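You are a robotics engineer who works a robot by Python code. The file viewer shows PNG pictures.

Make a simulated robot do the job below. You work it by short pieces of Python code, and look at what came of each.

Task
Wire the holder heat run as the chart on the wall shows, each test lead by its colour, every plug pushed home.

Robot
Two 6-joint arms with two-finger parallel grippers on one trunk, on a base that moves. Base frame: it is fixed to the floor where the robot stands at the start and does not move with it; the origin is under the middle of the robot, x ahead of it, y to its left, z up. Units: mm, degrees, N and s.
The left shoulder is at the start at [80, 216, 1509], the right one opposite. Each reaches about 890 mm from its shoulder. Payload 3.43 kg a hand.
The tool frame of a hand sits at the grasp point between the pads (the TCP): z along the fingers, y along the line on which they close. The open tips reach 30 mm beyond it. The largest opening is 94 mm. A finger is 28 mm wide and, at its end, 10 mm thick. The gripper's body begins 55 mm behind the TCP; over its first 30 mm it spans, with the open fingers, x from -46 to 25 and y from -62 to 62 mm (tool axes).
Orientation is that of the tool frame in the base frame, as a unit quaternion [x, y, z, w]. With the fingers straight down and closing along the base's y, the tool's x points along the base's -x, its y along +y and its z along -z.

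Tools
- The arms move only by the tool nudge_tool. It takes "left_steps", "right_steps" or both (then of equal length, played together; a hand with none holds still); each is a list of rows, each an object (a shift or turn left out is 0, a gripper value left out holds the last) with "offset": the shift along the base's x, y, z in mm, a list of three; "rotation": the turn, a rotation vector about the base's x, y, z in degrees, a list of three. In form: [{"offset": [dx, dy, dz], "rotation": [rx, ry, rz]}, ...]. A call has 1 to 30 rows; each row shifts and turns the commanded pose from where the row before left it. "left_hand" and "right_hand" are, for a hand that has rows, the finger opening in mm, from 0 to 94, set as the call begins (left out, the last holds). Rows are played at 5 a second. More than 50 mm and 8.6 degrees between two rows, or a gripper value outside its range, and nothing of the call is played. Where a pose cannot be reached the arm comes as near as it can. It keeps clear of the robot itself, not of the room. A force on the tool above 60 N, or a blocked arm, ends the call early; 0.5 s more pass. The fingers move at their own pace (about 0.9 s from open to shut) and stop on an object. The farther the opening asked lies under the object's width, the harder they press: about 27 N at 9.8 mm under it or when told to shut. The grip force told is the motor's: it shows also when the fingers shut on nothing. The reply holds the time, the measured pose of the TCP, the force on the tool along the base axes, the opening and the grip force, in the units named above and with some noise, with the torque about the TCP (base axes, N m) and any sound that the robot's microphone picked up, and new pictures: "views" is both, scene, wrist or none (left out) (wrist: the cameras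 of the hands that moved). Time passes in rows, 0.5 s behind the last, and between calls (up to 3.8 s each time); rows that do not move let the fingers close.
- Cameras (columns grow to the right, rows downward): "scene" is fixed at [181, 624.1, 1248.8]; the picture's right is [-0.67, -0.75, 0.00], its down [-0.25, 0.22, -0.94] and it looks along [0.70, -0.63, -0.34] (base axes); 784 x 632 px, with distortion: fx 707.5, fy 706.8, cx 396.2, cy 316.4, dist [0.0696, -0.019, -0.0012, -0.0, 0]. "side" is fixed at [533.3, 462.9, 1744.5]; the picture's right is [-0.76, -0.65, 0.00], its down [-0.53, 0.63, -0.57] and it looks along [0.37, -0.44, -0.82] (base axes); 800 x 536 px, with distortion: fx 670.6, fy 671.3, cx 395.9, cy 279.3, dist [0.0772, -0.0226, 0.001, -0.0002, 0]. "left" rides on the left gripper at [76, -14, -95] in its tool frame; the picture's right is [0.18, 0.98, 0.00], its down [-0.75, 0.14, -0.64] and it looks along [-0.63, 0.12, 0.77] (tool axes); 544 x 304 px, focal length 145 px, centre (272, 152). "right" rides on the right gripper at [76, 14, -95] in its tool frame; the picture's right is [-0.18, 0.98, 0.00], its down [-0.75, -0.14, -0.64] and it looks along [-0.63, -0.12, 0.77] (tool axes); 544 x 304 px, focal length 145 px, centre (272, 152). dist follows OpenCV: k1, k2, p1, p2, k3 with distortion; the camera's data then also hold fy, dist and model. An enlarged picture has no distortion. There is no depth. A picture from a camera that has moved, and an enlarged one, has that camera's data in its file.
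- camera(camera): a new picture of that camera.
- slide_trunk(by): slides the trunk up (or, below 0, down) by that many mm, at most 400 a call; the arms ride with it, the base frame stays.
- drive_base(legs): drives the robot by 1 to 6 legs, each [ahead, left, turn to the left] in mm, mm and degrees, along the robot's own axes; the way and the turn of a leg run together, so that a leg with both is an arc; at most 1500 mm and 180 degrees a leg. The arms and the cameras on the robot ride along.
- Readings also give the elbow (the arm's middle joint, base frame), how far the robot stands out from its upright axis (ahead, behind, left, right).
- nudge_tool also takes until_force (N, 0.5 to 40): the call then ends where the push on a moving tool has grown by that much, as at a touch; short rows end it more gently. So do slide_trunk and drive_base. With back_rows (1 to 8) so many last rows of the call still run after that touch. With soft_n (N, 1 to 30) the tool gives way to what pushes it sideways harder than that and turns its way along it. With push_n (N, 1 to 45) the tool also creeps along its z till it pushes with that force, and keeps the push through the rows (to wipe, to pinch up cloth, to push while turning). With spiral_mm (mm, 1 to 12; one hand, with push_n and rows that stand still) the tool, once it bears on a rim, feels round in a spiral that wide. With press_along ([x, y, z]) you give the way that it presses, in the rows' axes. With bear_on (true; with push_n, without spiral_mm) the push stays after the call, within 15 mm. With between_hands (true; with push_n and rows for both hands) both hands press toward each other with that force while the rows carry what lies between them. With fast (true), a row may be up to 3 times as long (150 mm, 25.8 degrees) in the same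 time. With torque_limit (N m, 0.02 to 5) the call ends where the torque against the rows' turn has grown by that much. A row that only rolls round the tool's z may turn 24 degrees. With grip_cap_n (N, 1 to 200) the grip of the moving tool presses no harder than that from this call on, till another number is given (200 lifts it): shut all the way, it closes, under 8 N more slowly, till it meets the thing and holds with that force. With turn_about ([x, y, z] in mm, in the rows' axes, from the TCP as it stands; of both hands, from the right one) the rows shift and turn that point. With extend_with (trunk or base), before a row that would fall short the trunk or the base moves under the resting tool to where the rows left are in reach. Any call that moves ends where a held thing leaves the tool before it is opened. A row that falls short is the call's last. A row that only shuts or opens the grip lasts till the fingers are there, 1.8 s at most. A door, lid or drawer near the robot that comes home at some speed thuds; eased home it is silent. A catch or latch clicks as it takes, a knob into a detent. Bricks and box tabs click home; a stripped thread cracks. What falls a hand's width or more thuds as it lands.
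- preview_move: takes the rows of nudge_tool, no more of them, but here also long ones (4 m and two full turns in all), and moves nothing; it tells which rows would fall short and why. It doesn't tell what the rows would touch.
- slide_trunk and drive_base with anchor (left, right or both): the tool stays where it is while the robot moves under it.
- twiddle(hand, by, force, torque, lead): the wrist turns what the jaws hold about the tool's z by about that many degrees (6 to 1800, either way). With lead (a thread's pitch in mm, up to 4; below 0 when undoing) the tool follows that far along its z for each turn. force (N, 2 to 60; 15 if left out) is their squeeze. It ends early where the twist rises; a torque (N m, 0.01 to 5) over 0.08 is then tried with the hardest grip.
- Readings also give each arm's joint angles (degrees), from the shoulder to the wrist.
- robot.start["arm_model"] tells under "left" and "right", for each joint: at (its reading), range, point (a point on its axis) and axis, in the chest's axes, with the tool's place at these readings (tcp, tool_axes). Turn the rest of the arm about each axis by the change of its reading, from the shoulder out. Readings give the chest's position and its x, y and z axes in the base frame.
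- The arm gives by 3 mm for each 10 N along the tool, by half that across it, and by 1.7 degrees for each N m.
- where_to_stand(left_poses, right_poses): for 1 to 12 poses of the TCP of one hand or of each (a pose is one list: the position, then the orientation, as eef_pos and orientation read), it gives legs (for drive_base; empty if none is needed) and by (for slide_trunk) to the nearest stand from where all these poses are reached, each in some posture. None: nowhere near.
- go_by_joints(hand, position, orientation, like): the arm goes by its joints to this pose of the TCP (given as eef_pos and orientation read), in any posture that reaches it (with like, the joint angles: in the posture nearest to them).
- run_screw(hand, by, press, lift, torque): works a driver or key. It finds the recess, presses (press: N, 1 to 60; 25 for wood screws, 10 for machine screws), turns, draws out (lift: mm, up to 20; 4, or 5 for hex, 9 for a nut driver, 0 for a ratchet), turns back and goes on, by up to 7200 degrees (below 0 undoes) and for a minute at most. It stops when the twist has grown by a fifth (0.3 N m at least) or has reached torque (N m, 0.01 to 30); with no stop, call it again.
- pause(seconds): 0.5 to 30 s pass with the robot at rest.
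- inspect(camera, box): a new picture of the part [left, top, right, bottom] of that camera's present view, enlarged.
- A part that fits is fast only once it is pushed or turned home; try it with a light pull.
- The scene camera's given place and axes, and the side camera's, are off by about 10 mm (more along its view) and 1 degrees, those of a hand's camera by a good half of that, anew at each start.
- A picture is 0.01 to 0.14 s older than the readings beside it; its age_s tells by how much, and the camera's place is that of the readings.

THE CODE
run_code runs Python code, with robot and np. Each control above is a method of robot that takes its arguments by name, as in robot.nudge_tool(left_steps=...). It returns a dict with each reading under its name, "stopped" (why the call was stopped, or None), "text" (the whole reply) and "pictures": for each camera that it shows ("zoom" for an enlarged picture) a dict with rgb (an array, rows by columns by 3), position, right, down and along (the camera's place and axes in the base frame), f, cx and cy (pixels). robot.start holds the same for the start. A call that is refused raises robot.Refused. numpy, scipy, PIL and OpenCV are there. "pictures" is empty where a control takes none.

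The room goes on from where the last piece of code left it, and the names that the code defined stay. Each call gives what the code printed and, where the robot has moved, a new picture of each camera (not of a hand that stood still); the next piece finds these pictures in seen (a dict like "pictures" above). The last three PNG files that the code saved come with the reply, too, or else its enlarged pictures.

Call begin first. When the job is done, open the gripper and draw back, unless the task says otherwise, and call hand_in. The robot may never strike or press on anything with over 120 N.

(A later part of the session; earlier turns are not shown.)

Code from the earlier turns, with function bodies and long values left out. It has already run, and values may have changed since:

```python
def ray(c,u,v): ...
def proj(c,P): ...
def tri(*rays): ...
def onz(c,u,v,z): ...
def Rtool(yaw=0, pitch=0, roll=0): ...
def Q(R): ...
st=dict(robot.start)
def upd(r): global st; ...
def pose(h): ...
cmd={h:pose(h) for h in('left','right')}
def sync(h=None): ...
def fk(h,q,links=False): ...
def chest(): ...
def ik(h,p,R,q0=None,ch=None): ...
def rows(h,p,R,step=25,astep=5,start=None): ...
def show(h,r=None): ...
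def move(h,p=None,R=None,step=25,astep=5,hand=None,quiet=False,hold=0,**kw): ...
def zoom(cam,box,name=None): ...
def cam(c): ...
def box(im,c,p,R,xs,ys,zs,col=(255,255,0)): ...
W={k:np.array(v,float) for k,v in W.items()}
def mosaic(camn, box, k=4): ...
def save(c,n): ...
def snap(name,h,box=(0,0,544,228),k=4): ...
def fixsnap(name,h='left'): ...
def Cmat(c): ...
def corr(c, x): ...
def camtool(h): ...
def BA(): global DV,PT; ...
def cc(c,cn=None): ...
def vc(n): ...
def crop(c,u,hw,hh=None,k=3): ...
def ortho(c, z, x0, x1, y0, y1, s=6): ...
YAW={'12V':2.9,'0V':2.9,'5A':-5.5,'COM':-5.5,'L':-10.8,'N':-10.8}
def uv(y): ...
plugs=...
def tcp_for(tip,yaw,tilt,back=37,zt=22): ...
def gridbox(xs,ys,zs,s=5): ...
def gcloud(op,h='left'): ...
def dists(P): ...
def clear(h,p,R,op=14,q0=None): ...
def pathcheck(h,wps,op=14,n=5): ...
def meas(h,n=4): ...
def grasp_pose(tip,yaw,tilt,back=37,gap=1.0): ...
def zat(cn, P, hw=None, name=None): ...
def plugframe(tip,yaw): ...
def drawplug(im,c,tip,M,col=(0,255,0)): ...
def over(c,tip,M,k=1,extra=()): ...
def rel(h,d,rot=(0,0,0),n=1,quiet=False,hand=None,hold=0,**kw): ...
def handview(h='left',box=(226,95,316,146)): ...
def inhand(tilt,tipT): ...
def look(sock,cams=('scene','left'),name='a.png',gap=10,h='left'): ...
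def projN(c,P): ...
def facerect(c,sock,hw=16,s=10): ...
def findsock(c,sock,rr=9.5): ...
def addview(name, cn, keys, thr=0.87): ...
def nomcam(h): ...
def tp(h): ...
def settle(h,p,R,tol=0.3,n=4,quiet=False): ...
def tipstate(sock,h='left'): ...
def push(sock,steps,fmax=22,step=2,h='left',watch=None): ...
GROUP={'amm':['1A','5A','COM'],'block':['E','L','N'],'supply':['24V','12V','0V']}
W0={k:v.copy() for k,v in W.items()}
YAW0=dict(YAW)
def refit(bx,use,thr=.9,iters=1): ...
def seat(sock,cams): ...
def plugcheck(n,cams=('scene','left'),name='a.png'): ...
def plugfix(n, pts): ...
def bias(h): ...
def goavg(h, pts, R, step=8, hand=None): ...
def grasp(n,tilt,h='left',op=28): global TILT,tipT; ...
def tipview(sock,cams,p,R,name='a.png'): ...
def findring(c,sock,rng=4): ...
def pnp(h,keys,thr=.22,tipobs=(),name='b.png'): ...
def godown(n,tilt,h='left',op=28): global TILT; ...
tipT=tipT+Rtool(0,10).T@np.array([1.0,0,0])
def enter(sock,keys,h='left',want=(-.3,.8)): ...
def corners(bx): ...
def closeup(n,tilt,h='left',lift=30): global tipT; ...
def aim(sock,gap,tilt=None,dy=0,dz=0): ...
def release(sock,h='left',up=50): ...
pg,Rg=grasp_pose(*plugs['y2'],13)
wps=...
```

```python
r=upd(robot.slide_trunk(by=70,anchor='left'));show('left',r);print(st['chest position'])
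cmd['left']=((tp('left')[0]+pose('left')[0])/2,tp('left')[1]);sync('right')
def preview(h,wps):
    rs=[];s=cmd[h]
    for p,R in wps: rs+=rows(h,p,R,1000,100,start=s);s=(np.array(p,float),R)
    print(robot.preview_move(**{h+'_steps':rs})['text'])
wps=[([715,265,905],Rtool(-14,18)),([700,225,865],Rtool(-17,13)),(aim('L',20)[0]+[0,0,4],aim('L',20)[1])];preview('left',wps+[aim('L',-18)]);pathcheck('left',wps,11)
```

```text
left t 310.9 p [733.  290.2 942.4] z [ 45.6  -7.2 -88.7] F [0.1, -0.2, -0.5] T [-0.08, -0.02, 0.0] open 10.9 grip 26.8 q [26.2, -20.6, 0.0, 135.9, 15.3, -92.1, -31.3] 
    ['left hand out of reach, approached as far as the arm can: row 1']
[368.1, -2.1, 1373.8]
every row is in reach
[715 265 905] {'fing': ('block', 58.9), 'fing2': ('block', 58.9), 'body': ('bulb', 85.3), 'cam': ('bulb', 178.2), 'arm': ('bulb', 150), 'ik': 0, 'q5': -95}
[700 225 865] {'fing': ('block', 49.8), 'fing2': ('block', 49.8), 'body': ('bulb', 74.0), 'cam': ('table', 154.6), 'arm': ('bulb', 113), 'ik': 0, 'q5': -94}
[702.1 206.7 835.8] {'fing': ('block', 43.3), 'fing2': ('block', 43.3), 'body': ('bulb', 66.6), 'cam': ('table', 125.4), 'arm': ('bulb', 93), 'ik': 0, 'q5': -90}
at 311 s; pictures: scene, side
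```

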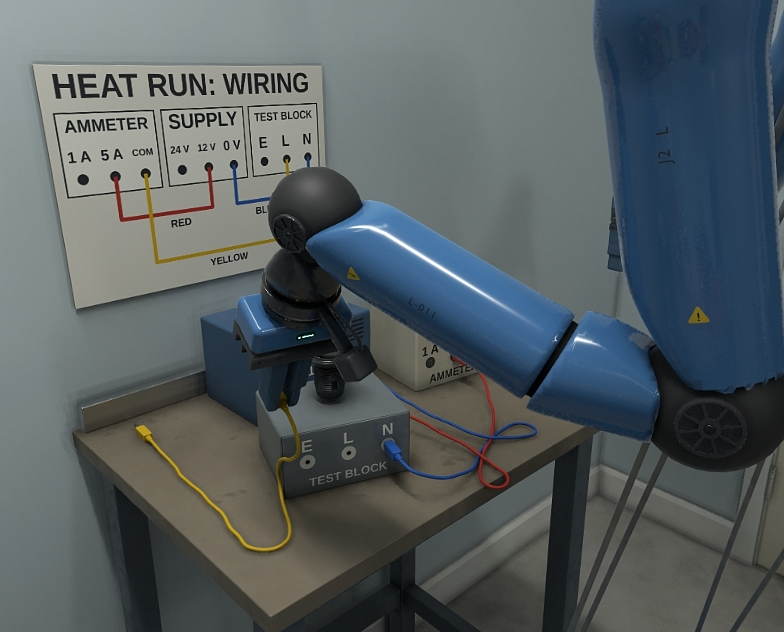

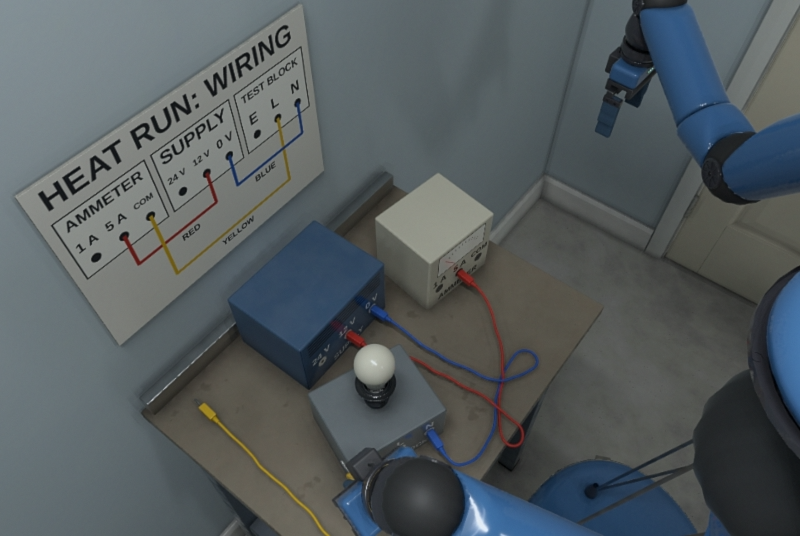

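```python
def resync(h='left'):
    p,R=tp(h);cmd[h]=((p+pose(h)[0])/2,R)
move('left',[730,280,920],Rtool(-12,20),step=10,astep=3);print(bias('left'));resync()
for w in wps:
    move('left',*w,step=10,astep=3);print(bias('left'))
    if np.linalg.norm(bias('left'))>3: resync()
```

```text
left t 311.9 p [730. 280. 922.] z [ 33.1  -6.9 -94.1] F [0.2, -0.1, 0.7] T [0.0, -0.01, 0.03] open 10.9 grip 27.1 q [21.3, -18.5, 0.0, 132.6, 10.6, -97.2, -29.9] 
    ["left joints allow a turn about the tool's z of: [140.0, -200.0]"]
[-1.5  0.3  1.3]
left t 312.9 p [716.6 264.9 903.8] z [ 29.9  -7.5 -95.1] F [0.0, 0.4, -0.3] T [0.01, 0.01, 0.0] open 10.9 grip 26.9 q [18.7, -20.9, 0.0, 131.5, 9.6, -95.2, -30.2] 
    ["left joints allow a turn about the tool's z of: [140.0, -200.0]"]
[ 0.9  0.3 -1.5]
left t 314.5 p [701.8 224.7 862.9] z [ 21.4  -7.  -97.4] F [0.3, 1.0, 0.5] T [-0.01, 0.02, -0.02] open 10.9 grip 27.3 q [7.6, -23.3, 0.0, 126.5, 5.5, -91.3, -23.3] 
    ["left joints allow a turn about the tool's z of: [150.0, -190.0]"]
[ 1.2 -0.2 -2.1]
left t 315.6 p [702.4 208.3 834.6] z [ 21.4  -7.1 -97.4] F [-0.1, -0.1, -0.3] T [0.01, -0.05, 0.0] open 10.9 grip 27.2 q [2.7, -23.6, 0.0, 121.4, 4.6, -85.5, -19.6] 
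    ["left joints allow a turn about the tool's z of: [150.0, -190.0]"]
[-0.7  1.7 -1.5]
at 316 s; pictures: scene, left, side
```

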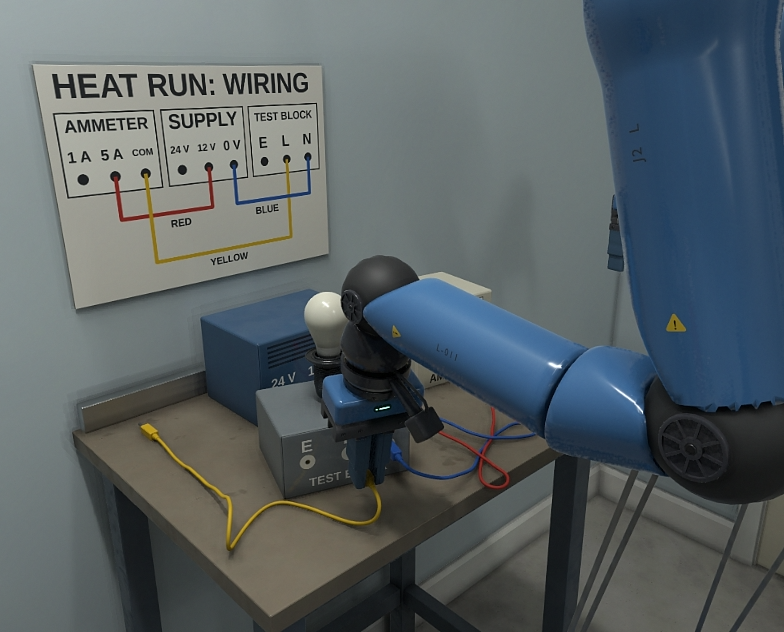

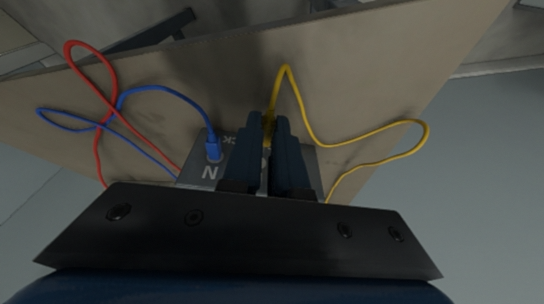

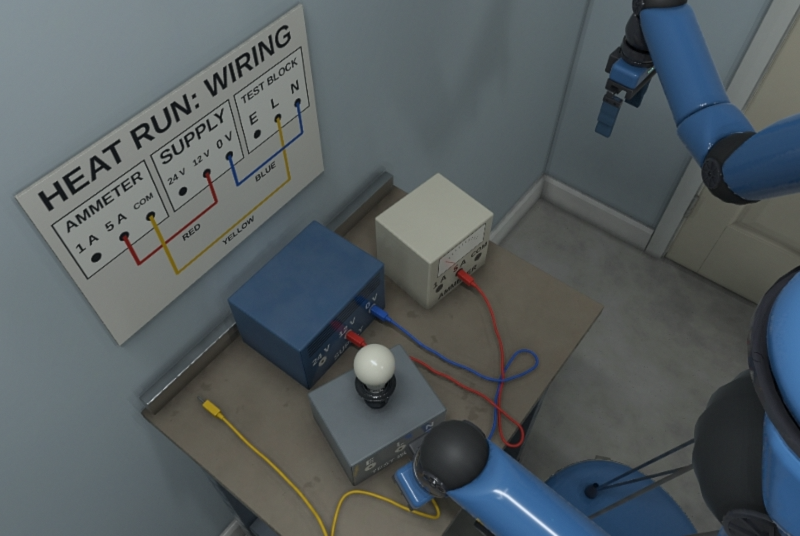

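```python
goavg('left',[aim('L',g)[0] for g in(18,14,10)],aim('L',0)[1])
p,R=pnp('left',['L','N','E']);tipview('L',['scene','left'],p,R)
save(over(handview(box=(214,100,322,160)),*inhand(13,tipT),2),'c.png')
```

```text
bias [ 1.1 -0.6 -1.3] sd [0.2 0.2 0.3] rot [-0.2 -0.1  0. ]
  L 0.38 [-0.6  0.7]
  N 0.68 [-0.1  0.6]
  E 0.32 [-1.   0.8]
pnp ['L', 'N', 'E'] [-1.   0.9 -0.4] res [ 0.7 -0.2 -0.7 -0.4  1.2 -0.1]
tip: depth -10.1 side -0.2 up -0.4
at 318 s; pictures: scene, left, side, b.png, a.png, c.png
```

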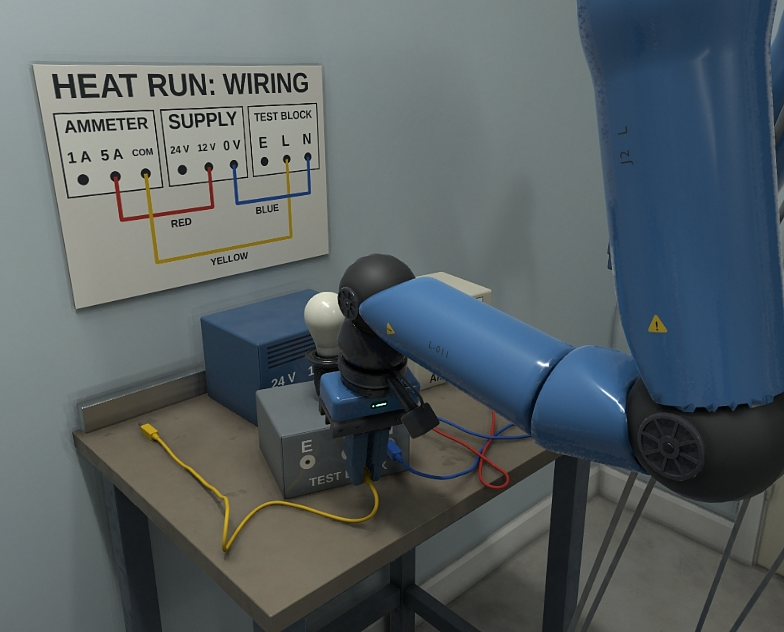

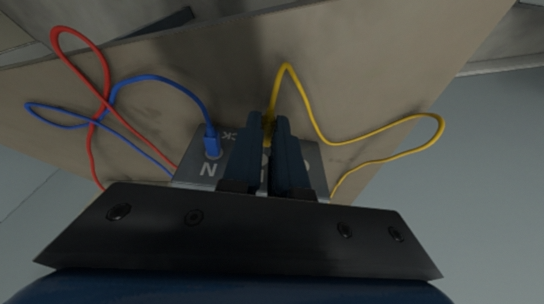

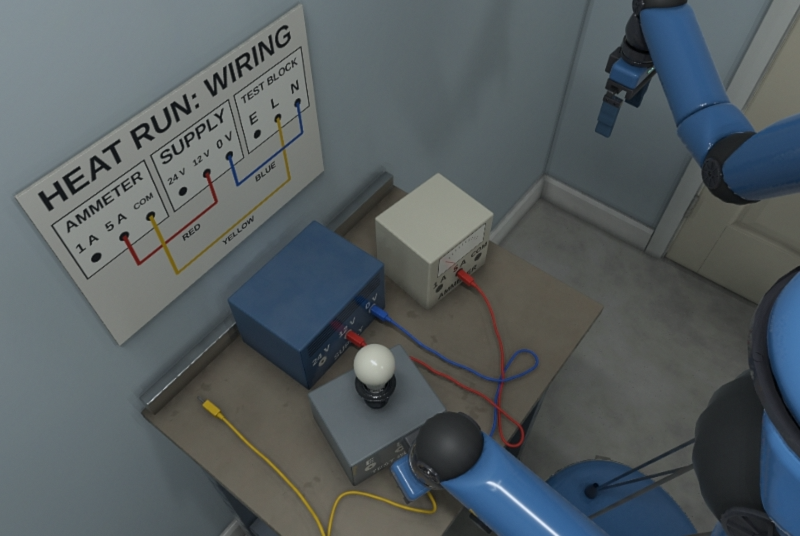

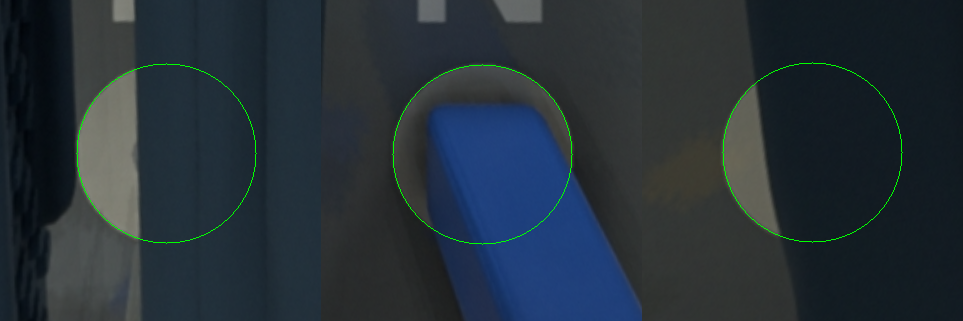

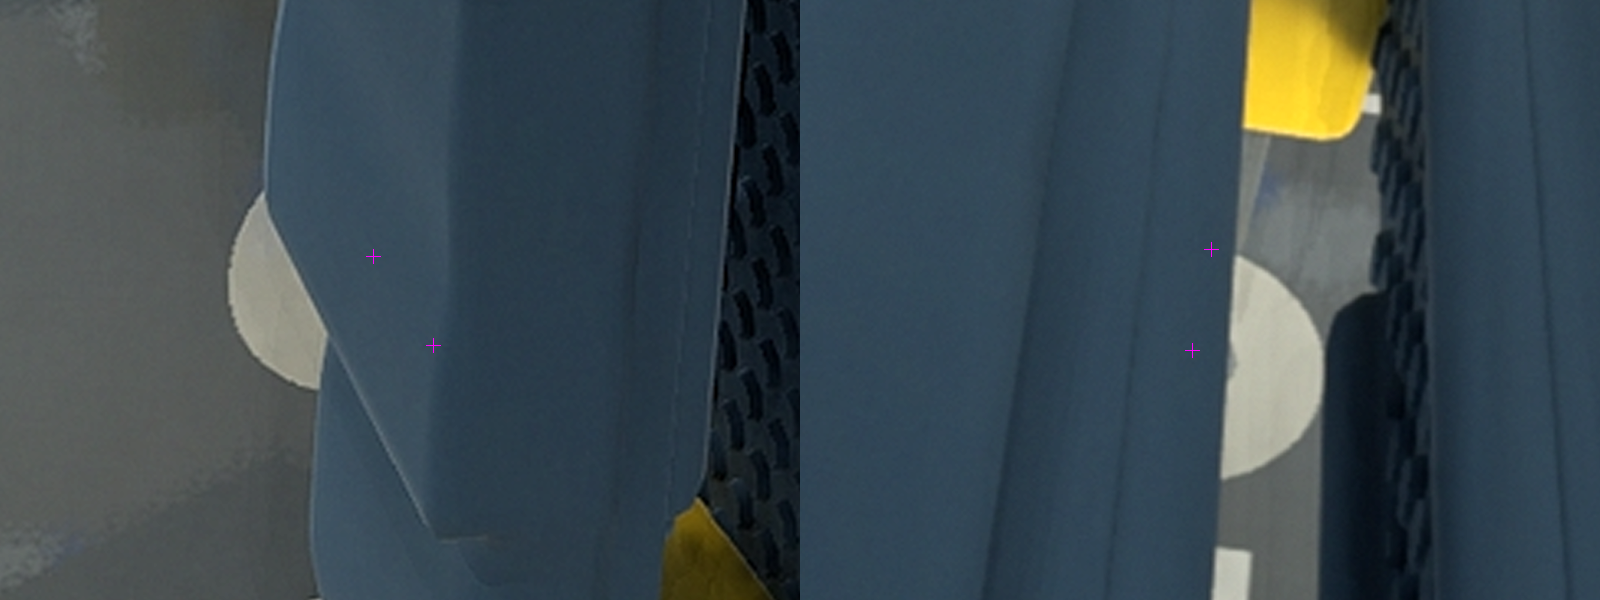

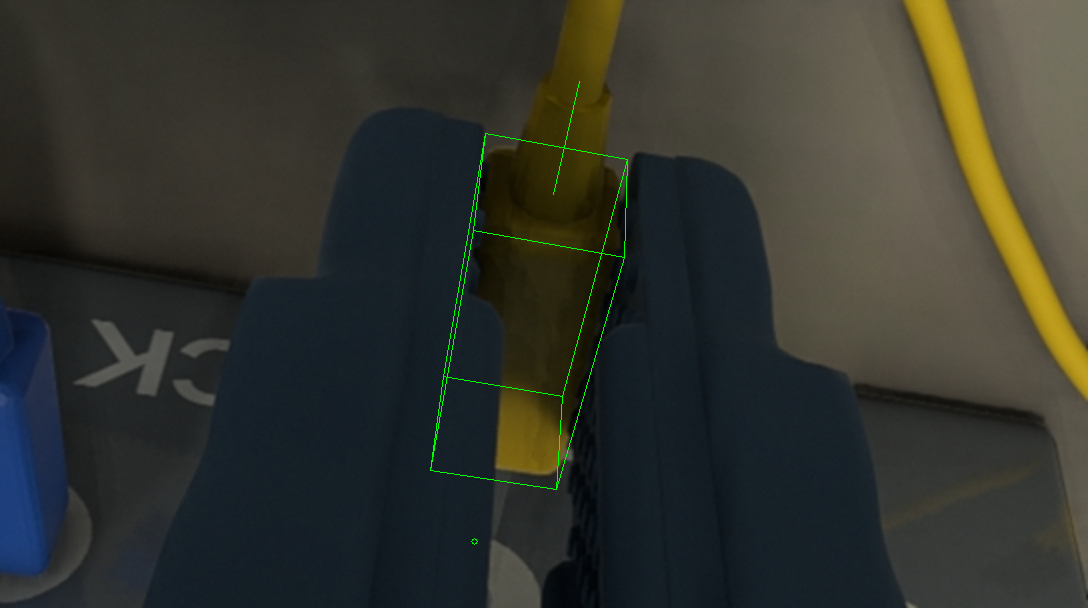

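```python
enter('L',['L','N','E'],want=(-.1,.4))
```

```text
L 0.38 [-0.6  0.7]
  N 0.68 [-0.1  0.6]
  E 0.32 [-1.   0.8]
pnp ['L', 'N', 'E'] [-1.   0.9 -0.4] res [ 0.7 -0.2 -0.7 -0.4  1.2 -0.1]
tip -10.1 -0.2 -0.4
  L 0.33 [-0.1  1.2]
  N 0.68 [0.4 1.2]
  E 0.42 [-0.4  1.2]
pnp ['L', 'N', 'E'] [-1.  -0.2 -0.7] res [ 0.3 -0.2 -0.5 -0.5  0.2 -0.1]
tip -6.3 -0.1 0.5
  L 0.33 [-0.1  0.6]
  N 0.68 [0.4 0.5]
  E 0.55 [-0.5  0.7]
pnp ['L', 'N', 'E'] [-1.   0.2 -0.5] res [ 0.4 -0.2 -0.6 -0.3  0.7 -0.2]
tip -0.9 -0.5 0.6
tip depth -0.2 side -1.0 up 1.4 | F along 0.4 side 0.5 up 0.1 | open 10.9
tip depth 2.1 side -0.4 up 1.0 | F along -0.1 side 0.8 up -0.2 | open 10.9
tip depth 1.5 side -0.1 up 1.1 | F along -1.8 side 0.1 up -2.1 | open 10.9
tip depth 4.1 side 0.7 up 0.2 | F along -0.7 side -1.3 up -1.4 | open 10.9
tip depth 4.2 side 0.5 up -1.0 | F along -2.2 side -1.4 up 0.2 | open 10.9
  L 0.34 [ 0.6 -1.7]
  N 0.65 [ 0.4 -1.7]
  E 0.65 [ 0.8 -1.6]
pnp ['L', 'N', 'E'] [-0.6  0.1  0.2] res [ 0.1  0.1 -0.5 -0.1  0.5 -0.1]
tip: depth 4.9 side -0.1 up 0.1
at 326 s; pictures: scene, left, side, a.png
```

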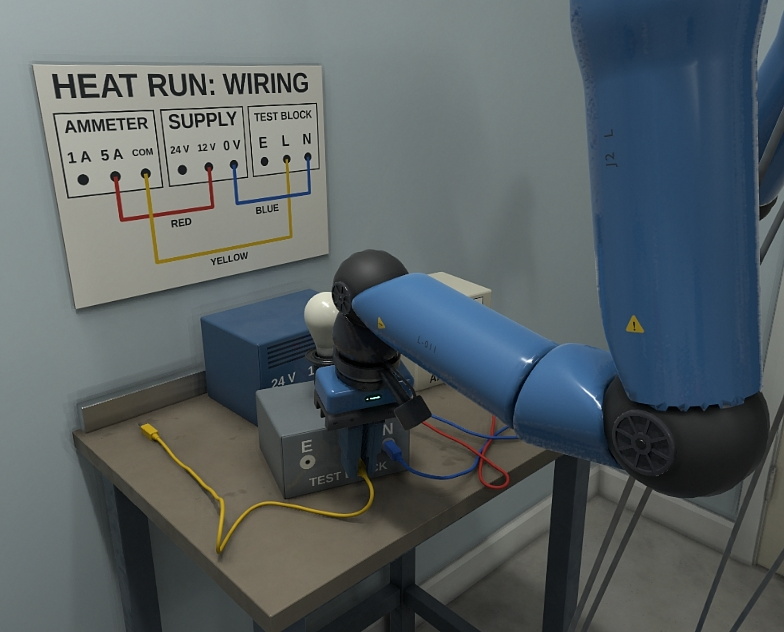

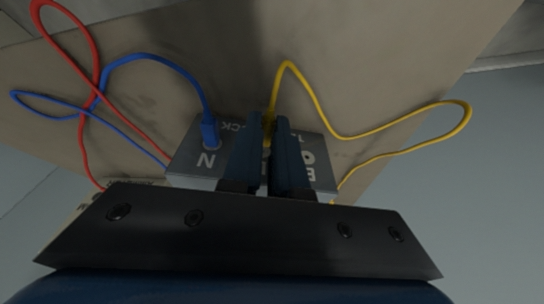

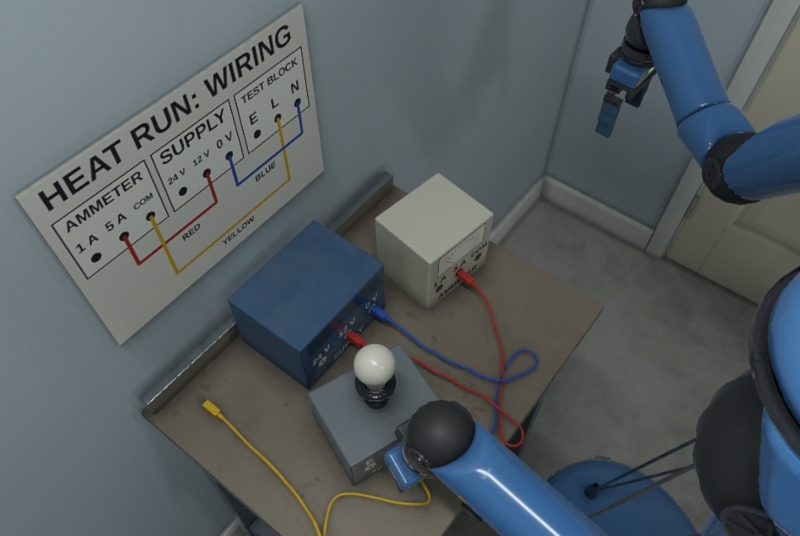

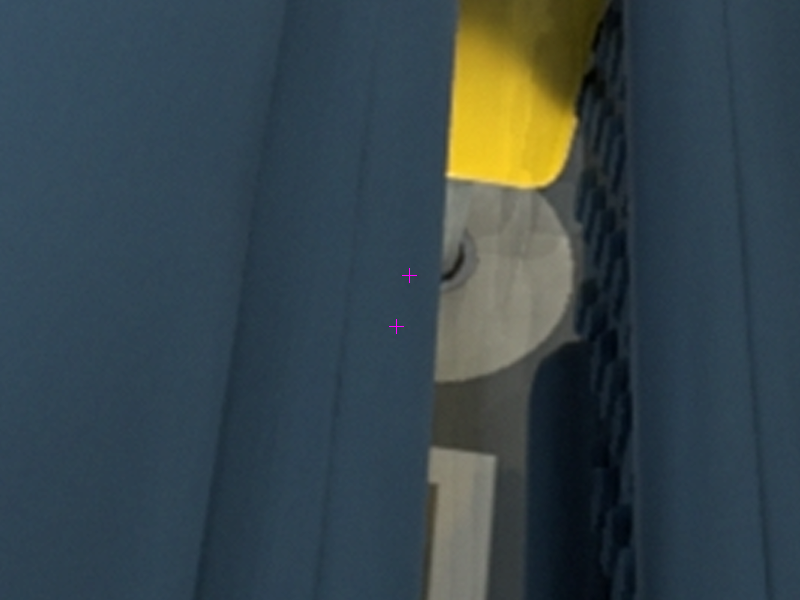

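```python
push('L',18,fmax=20.5,step=1.6,watch=('scene','E'))
p,R=pnp('left',['N','E'],name=None);tipview('L',['left'],p,R)
```

```text
tip depth 6.7 side -0.6 up 0.2 | F along -3.2 side -0.6 up 0.8 | open 10.9
     box seen off by [-0.   0.1] 0.99
tip depth 9.1 side -1.2 up 0.4 | F along -3.4 side -2.4 up 1.4 | open 10.9
     box seen off by [-0.   0.1] 0.99
tip depth 10.6 side 1.1 up 1.3 | F along -2.4 side -0.6 up 0.5 | open 10.9
     box seen off by [-0.   0.1] 0.99
tip depth 10.5 side 0.6 up -0.1 | F along -2.1 side -0.4 up -2.0 | open 10.9
     box seen off by [-0.   0.1] 0.99
tip depth 11.4 side 0.4 up -0.6 | F along -4.2 side -0.2 up 1.0 | open 10.9
     box seen off by [-0.   0.1] 0.99
tip depth 11.4 side 0.6 up 0.3 | F along -6.7 side -1.0 up -1.6 | open 10.9
     box seen off by [-0.   0.1] 0.99
tip depth 11.8 side 0.6 up 0.3 | F along -8.4 side -0.7 up 1.1 | open 10.9
     box seen off by [-0.   0.1] 0.99
tip depth 14.0 side -0.4 up -0.9 | F along -9.3 side 1.1 up 2.3 | open 10.9
     box seen off by [-0.   0.1] 0.99
tip depth 14.0 side -0.4 up -0.6 | F along -12.2 side -0.4 up 2.5 | open 10.9
     box seen off by [-0.   0.1] 0.99
tip depth 17.6 side 0.9 up -0.5 | F along -8.4 side -1.2 up 1.4 | open 10.9
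     box seen off by [-0.   0.1] 0.99
tip depth 18.0 side 0.8 up -0.6 | F along -12.3 side -1.1 up 2.8 | open 10.9
     box seen off by [-0.   0.1] 0.99
tip depth 18.1 side 0.2 up 0.0 | F along -14.7 side -0.0 up 0.0 | open 10.9
     box seen off by [-0.   0.1] 0.99
tip depth 18.5 side -0.2 up 0.2 | F along -15.2 side -1.1 up 1.1 | open 10.9
     box seen off by [-0.   0.6] 0.99
tip depth 23.6 side 1.6 up 0.0 | F along -12.0 side 0.3 up -1.5 | open 10.9
     box seen off by [1.3 2.7] 0.99
  N 0.22 [3.9 4. ]
  E 0.22 [-1.5  4. ]
pnp [] [0. 0. 0.] res []
tip: depth 24.1 side 0.1 up 0.2
at 341 s; pictures: scene, left, side, a.png
```

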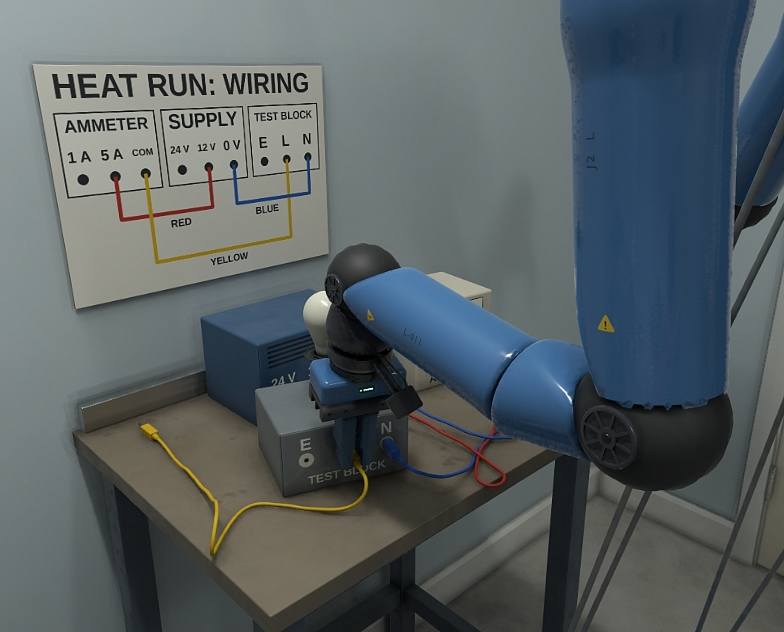

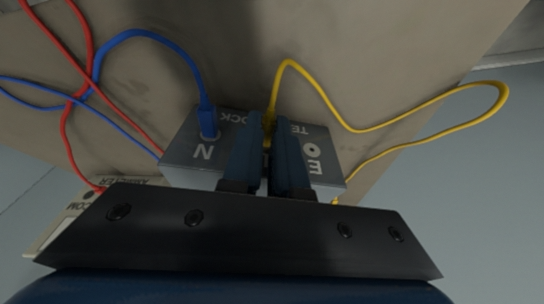

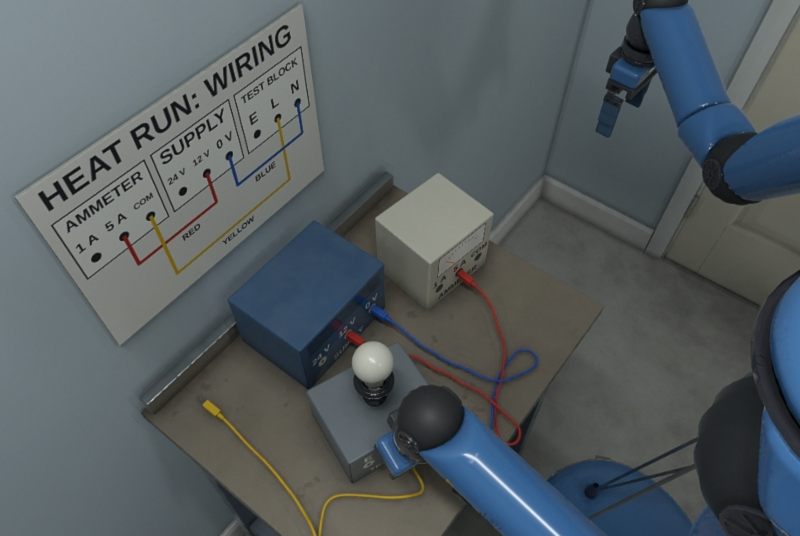

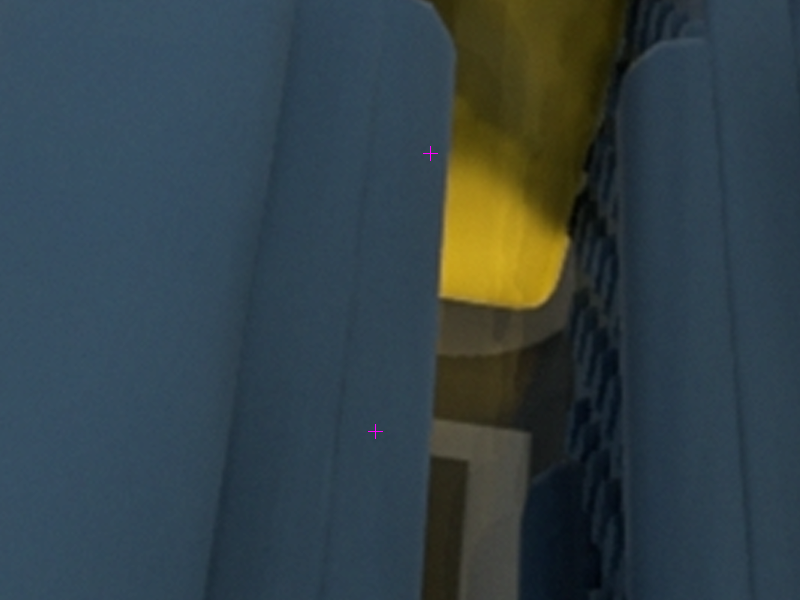

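```python
release('L',up=60)
a=uv(YAW['L'])
for k in GROUP['block']: W[k]=W[k]+a*5
refit('block',[('scene','E'),('side','E'),('left','E')])
print('centre moved',corners('block').mean(0)-(W0['L'][:2]+uv(YAW0['L'])[:2]*64))
save(np.vstack([seat('L',['scene','left']),seat('N',['scene','left'])]),'a.png')
plugcheck('y1',cams=('scene','side'),name='b.png')
```

```text
tip depth 22.6 side -0.6 up -0.8 | F along -5.7 side -2.6 up -0.7 | open 10.9
tip depth 23.4 side -0.6 up 1.0 | F along -3.8 side -3.0 up -0.8 | open 10.9
left t 344.8 p [744.7 193.7 831.5] z [ 20.3  -6.8 -97.7] F [0.3, -0.1, 0.6] T [0.01, 0.01, -0.01] open 23.9 grip 0.0 q [-1.0, -16.4, 0.0, 116.1, 3.5, -87.9, -16.2] 
    ["left joints allow a turn about the tool's z of: [150.0, -180.0]"]
left t 346.7 p [730.1 198.3 891.5] z [ 21.5  -6.6 -97.4] F [-0.3, -0.6, 0.0] T [0.02, -0.04, 0.0] open 23.9 grip 0.0 q [0.1, -17.6, 0.0, 127.8, 3.7, -97.7, -16.7] 
    ["left joints allow a turn about the tool's z of: [150.0, -180.0]"]
  scene E 0.99 [-0.1 -0.4]
  side E 0.98 [-0. -2.]
  left E 0.89 [ 0.8 -0.9]
block moved [-0.6  0.4  0. ] total [-10.8  12.5   0.1] -6.7 res 0.5
centre moved [-12.6   5.3]
at 347 s; pictures: scene, left, side, a.png, b.png
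```

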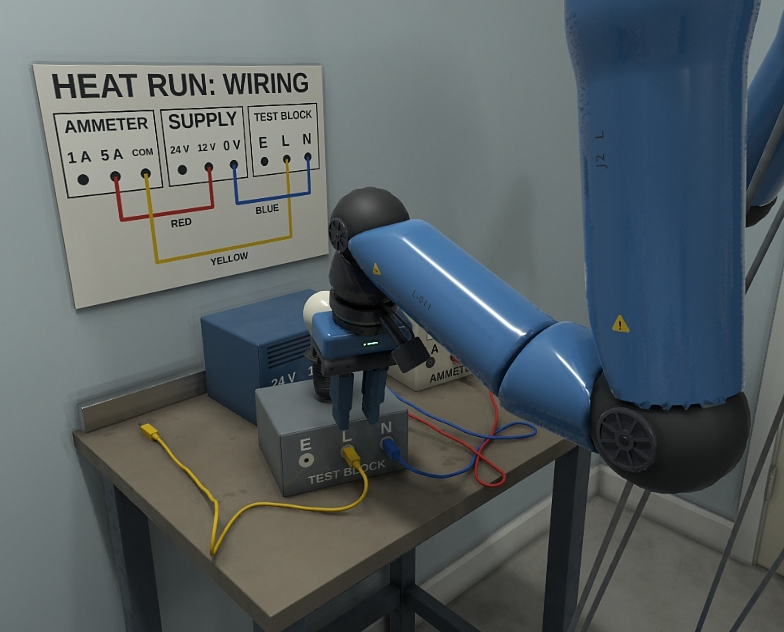

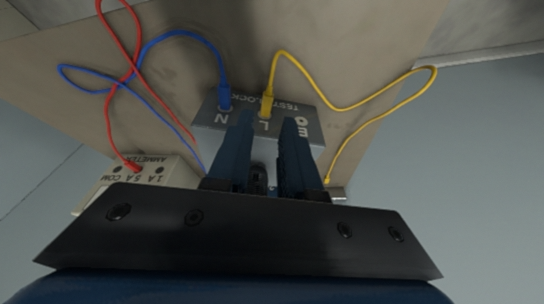

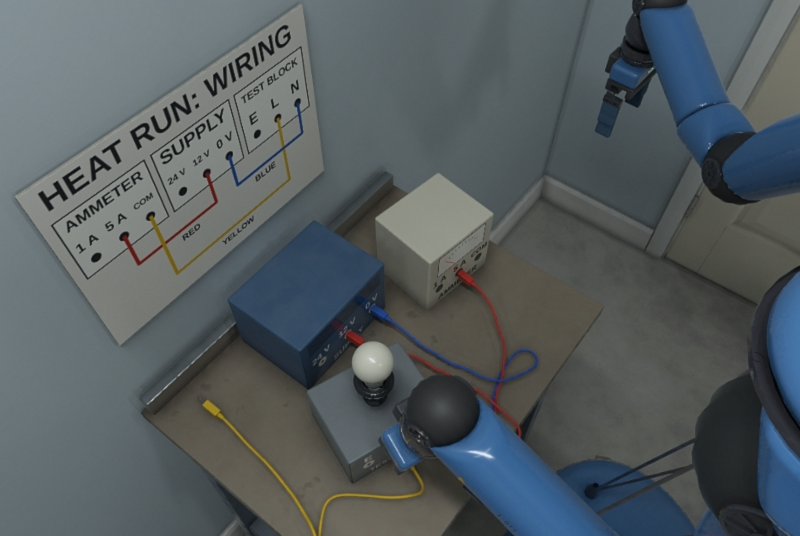

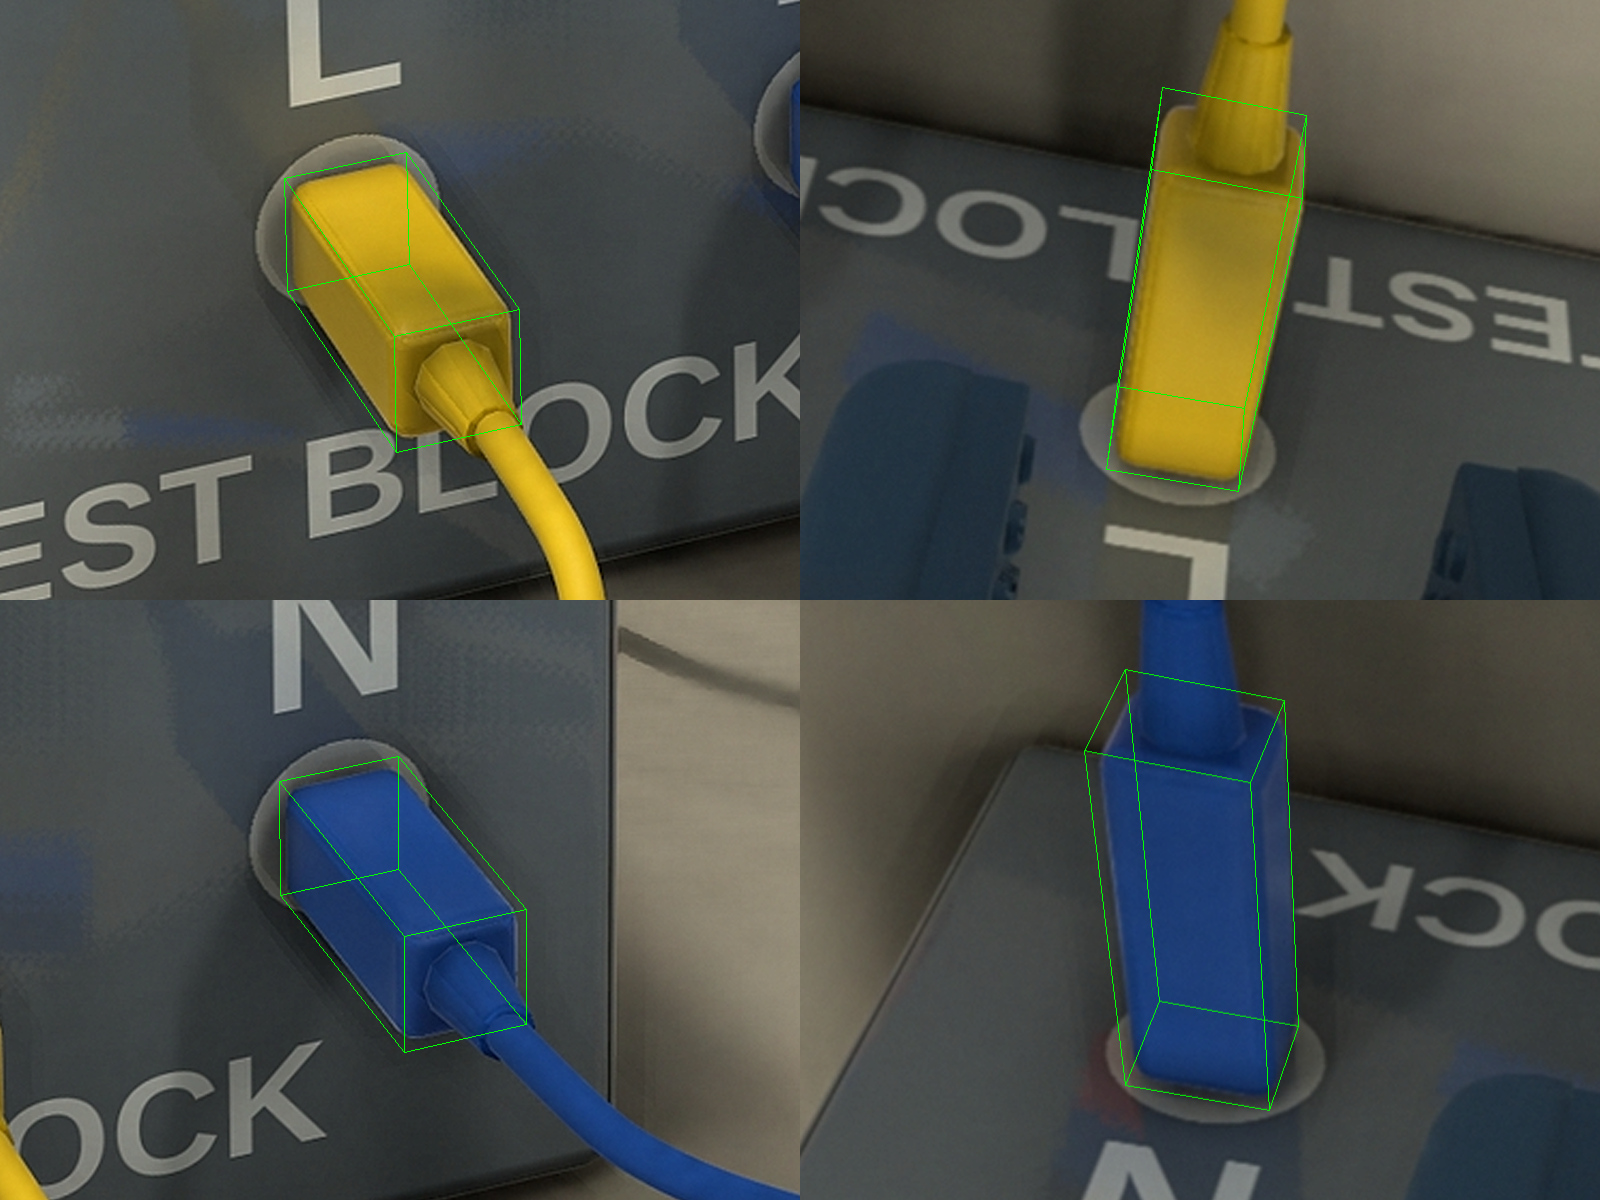

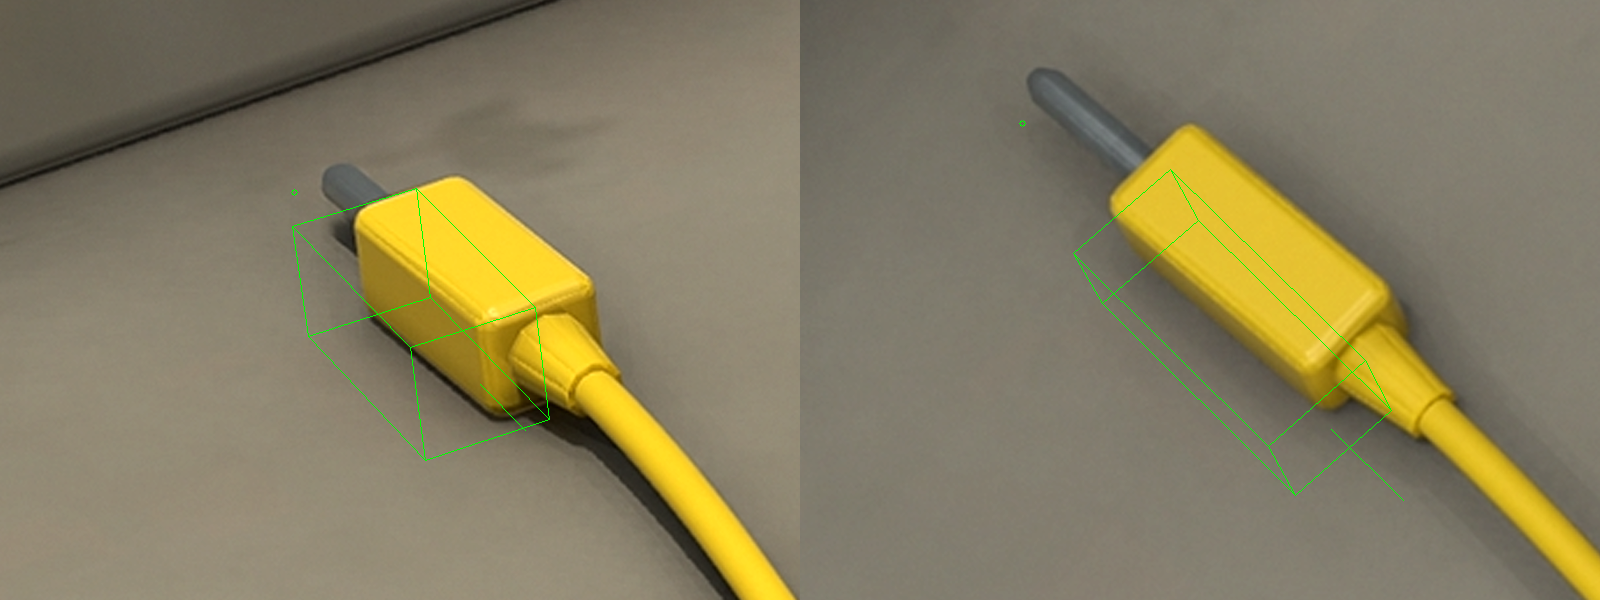

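```python
plugfix('y1',[((335,172),(600,389)),((1033,74),(1438,414))])
plugs['y1']=(plugs['y1'][0]+[2,-1,0],plugs['y1'][1])
pg,Rg=grasp_pose(*plugs['y1'],18)
wps=[([730,290,905],Rtool(-10,16)),([830,325,905],Rg),([990,320,870],Rg),(pg+[0,0,30],Rg)];preview('left',wps);pathcheck('left',wps+[(pg,Rg)],28)
for w in wps: move('left',*w,hand=28,step=20,quiet=True)
show('left');print(bias('left'))
plugcheck('y1',cams=('scene','left'))
```

```text
[1066.4  317.7  765.7] [1008.8  315.6  765.7] 57.7
[1068.4  318.2  765.7] [1010.3  315.9  765.7] 58.1
(array([1067.4,  318. ,  765.7]), 2.1797762498543265)
every row is in reach
[730 290 905] {'fing': ('block', 34.2), 'fing2': ('block', 34.2), 'body': ('bulb', 47.9), 'cam': ('bulb', 152.0), 'arm': ('bulb', 109), 'ik': 0, 'q5': -98}
[830 325 905] {'fing': ('block', 39.4), 'fing2': ('block', 39.4), 'body': ('bulb', 70.2), 'cam': ('bulb', 111.9), 'arm': ('bulb', 118), 'ik': 0, 'q5': -98}
[990 320 870] {'fing': ('block', 61.5), 'fing2': ('block', 61.5), 'body': ('bulb', 74.3), 'cam': ('block', 79.6), 'arm': ('bulb', 62), 'ik': 0, 'q5': -93}
[1023.5  315.2  823.7] {'fing': ('table', 30.8), 'fing2': ('wall', 68.1), 'body': ('wall', 66.0), 'cam': ('block', 53.8), 'arm': ('bulb', 47), 'ik': 0, 'q5': -79}
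[1023.5  315.2  793.7] {'fing': ('table', 0.8), 'fing2': ('wall', 68.1), 'body': ('wall', 66.0), 'cam': ('block', 48.6), 'arm': ('bulb', 40), 'ik': 0, 'q5': -68}
left t 353.2 p [1024.2  312.9  825.1] z [ 30.6   1.1 -95.2] F [0.7, 0.1, -0.4] T [-0.02, -0.01, 0.0] open 27.9 grip 0.0 q [11.3, 28.3, 0.0, 58.9, 2.9, -69.5, -9.6] 
[ 0.3 -1.5  0.6]
at 353 s; pictures: scene, left, side, a.png
```

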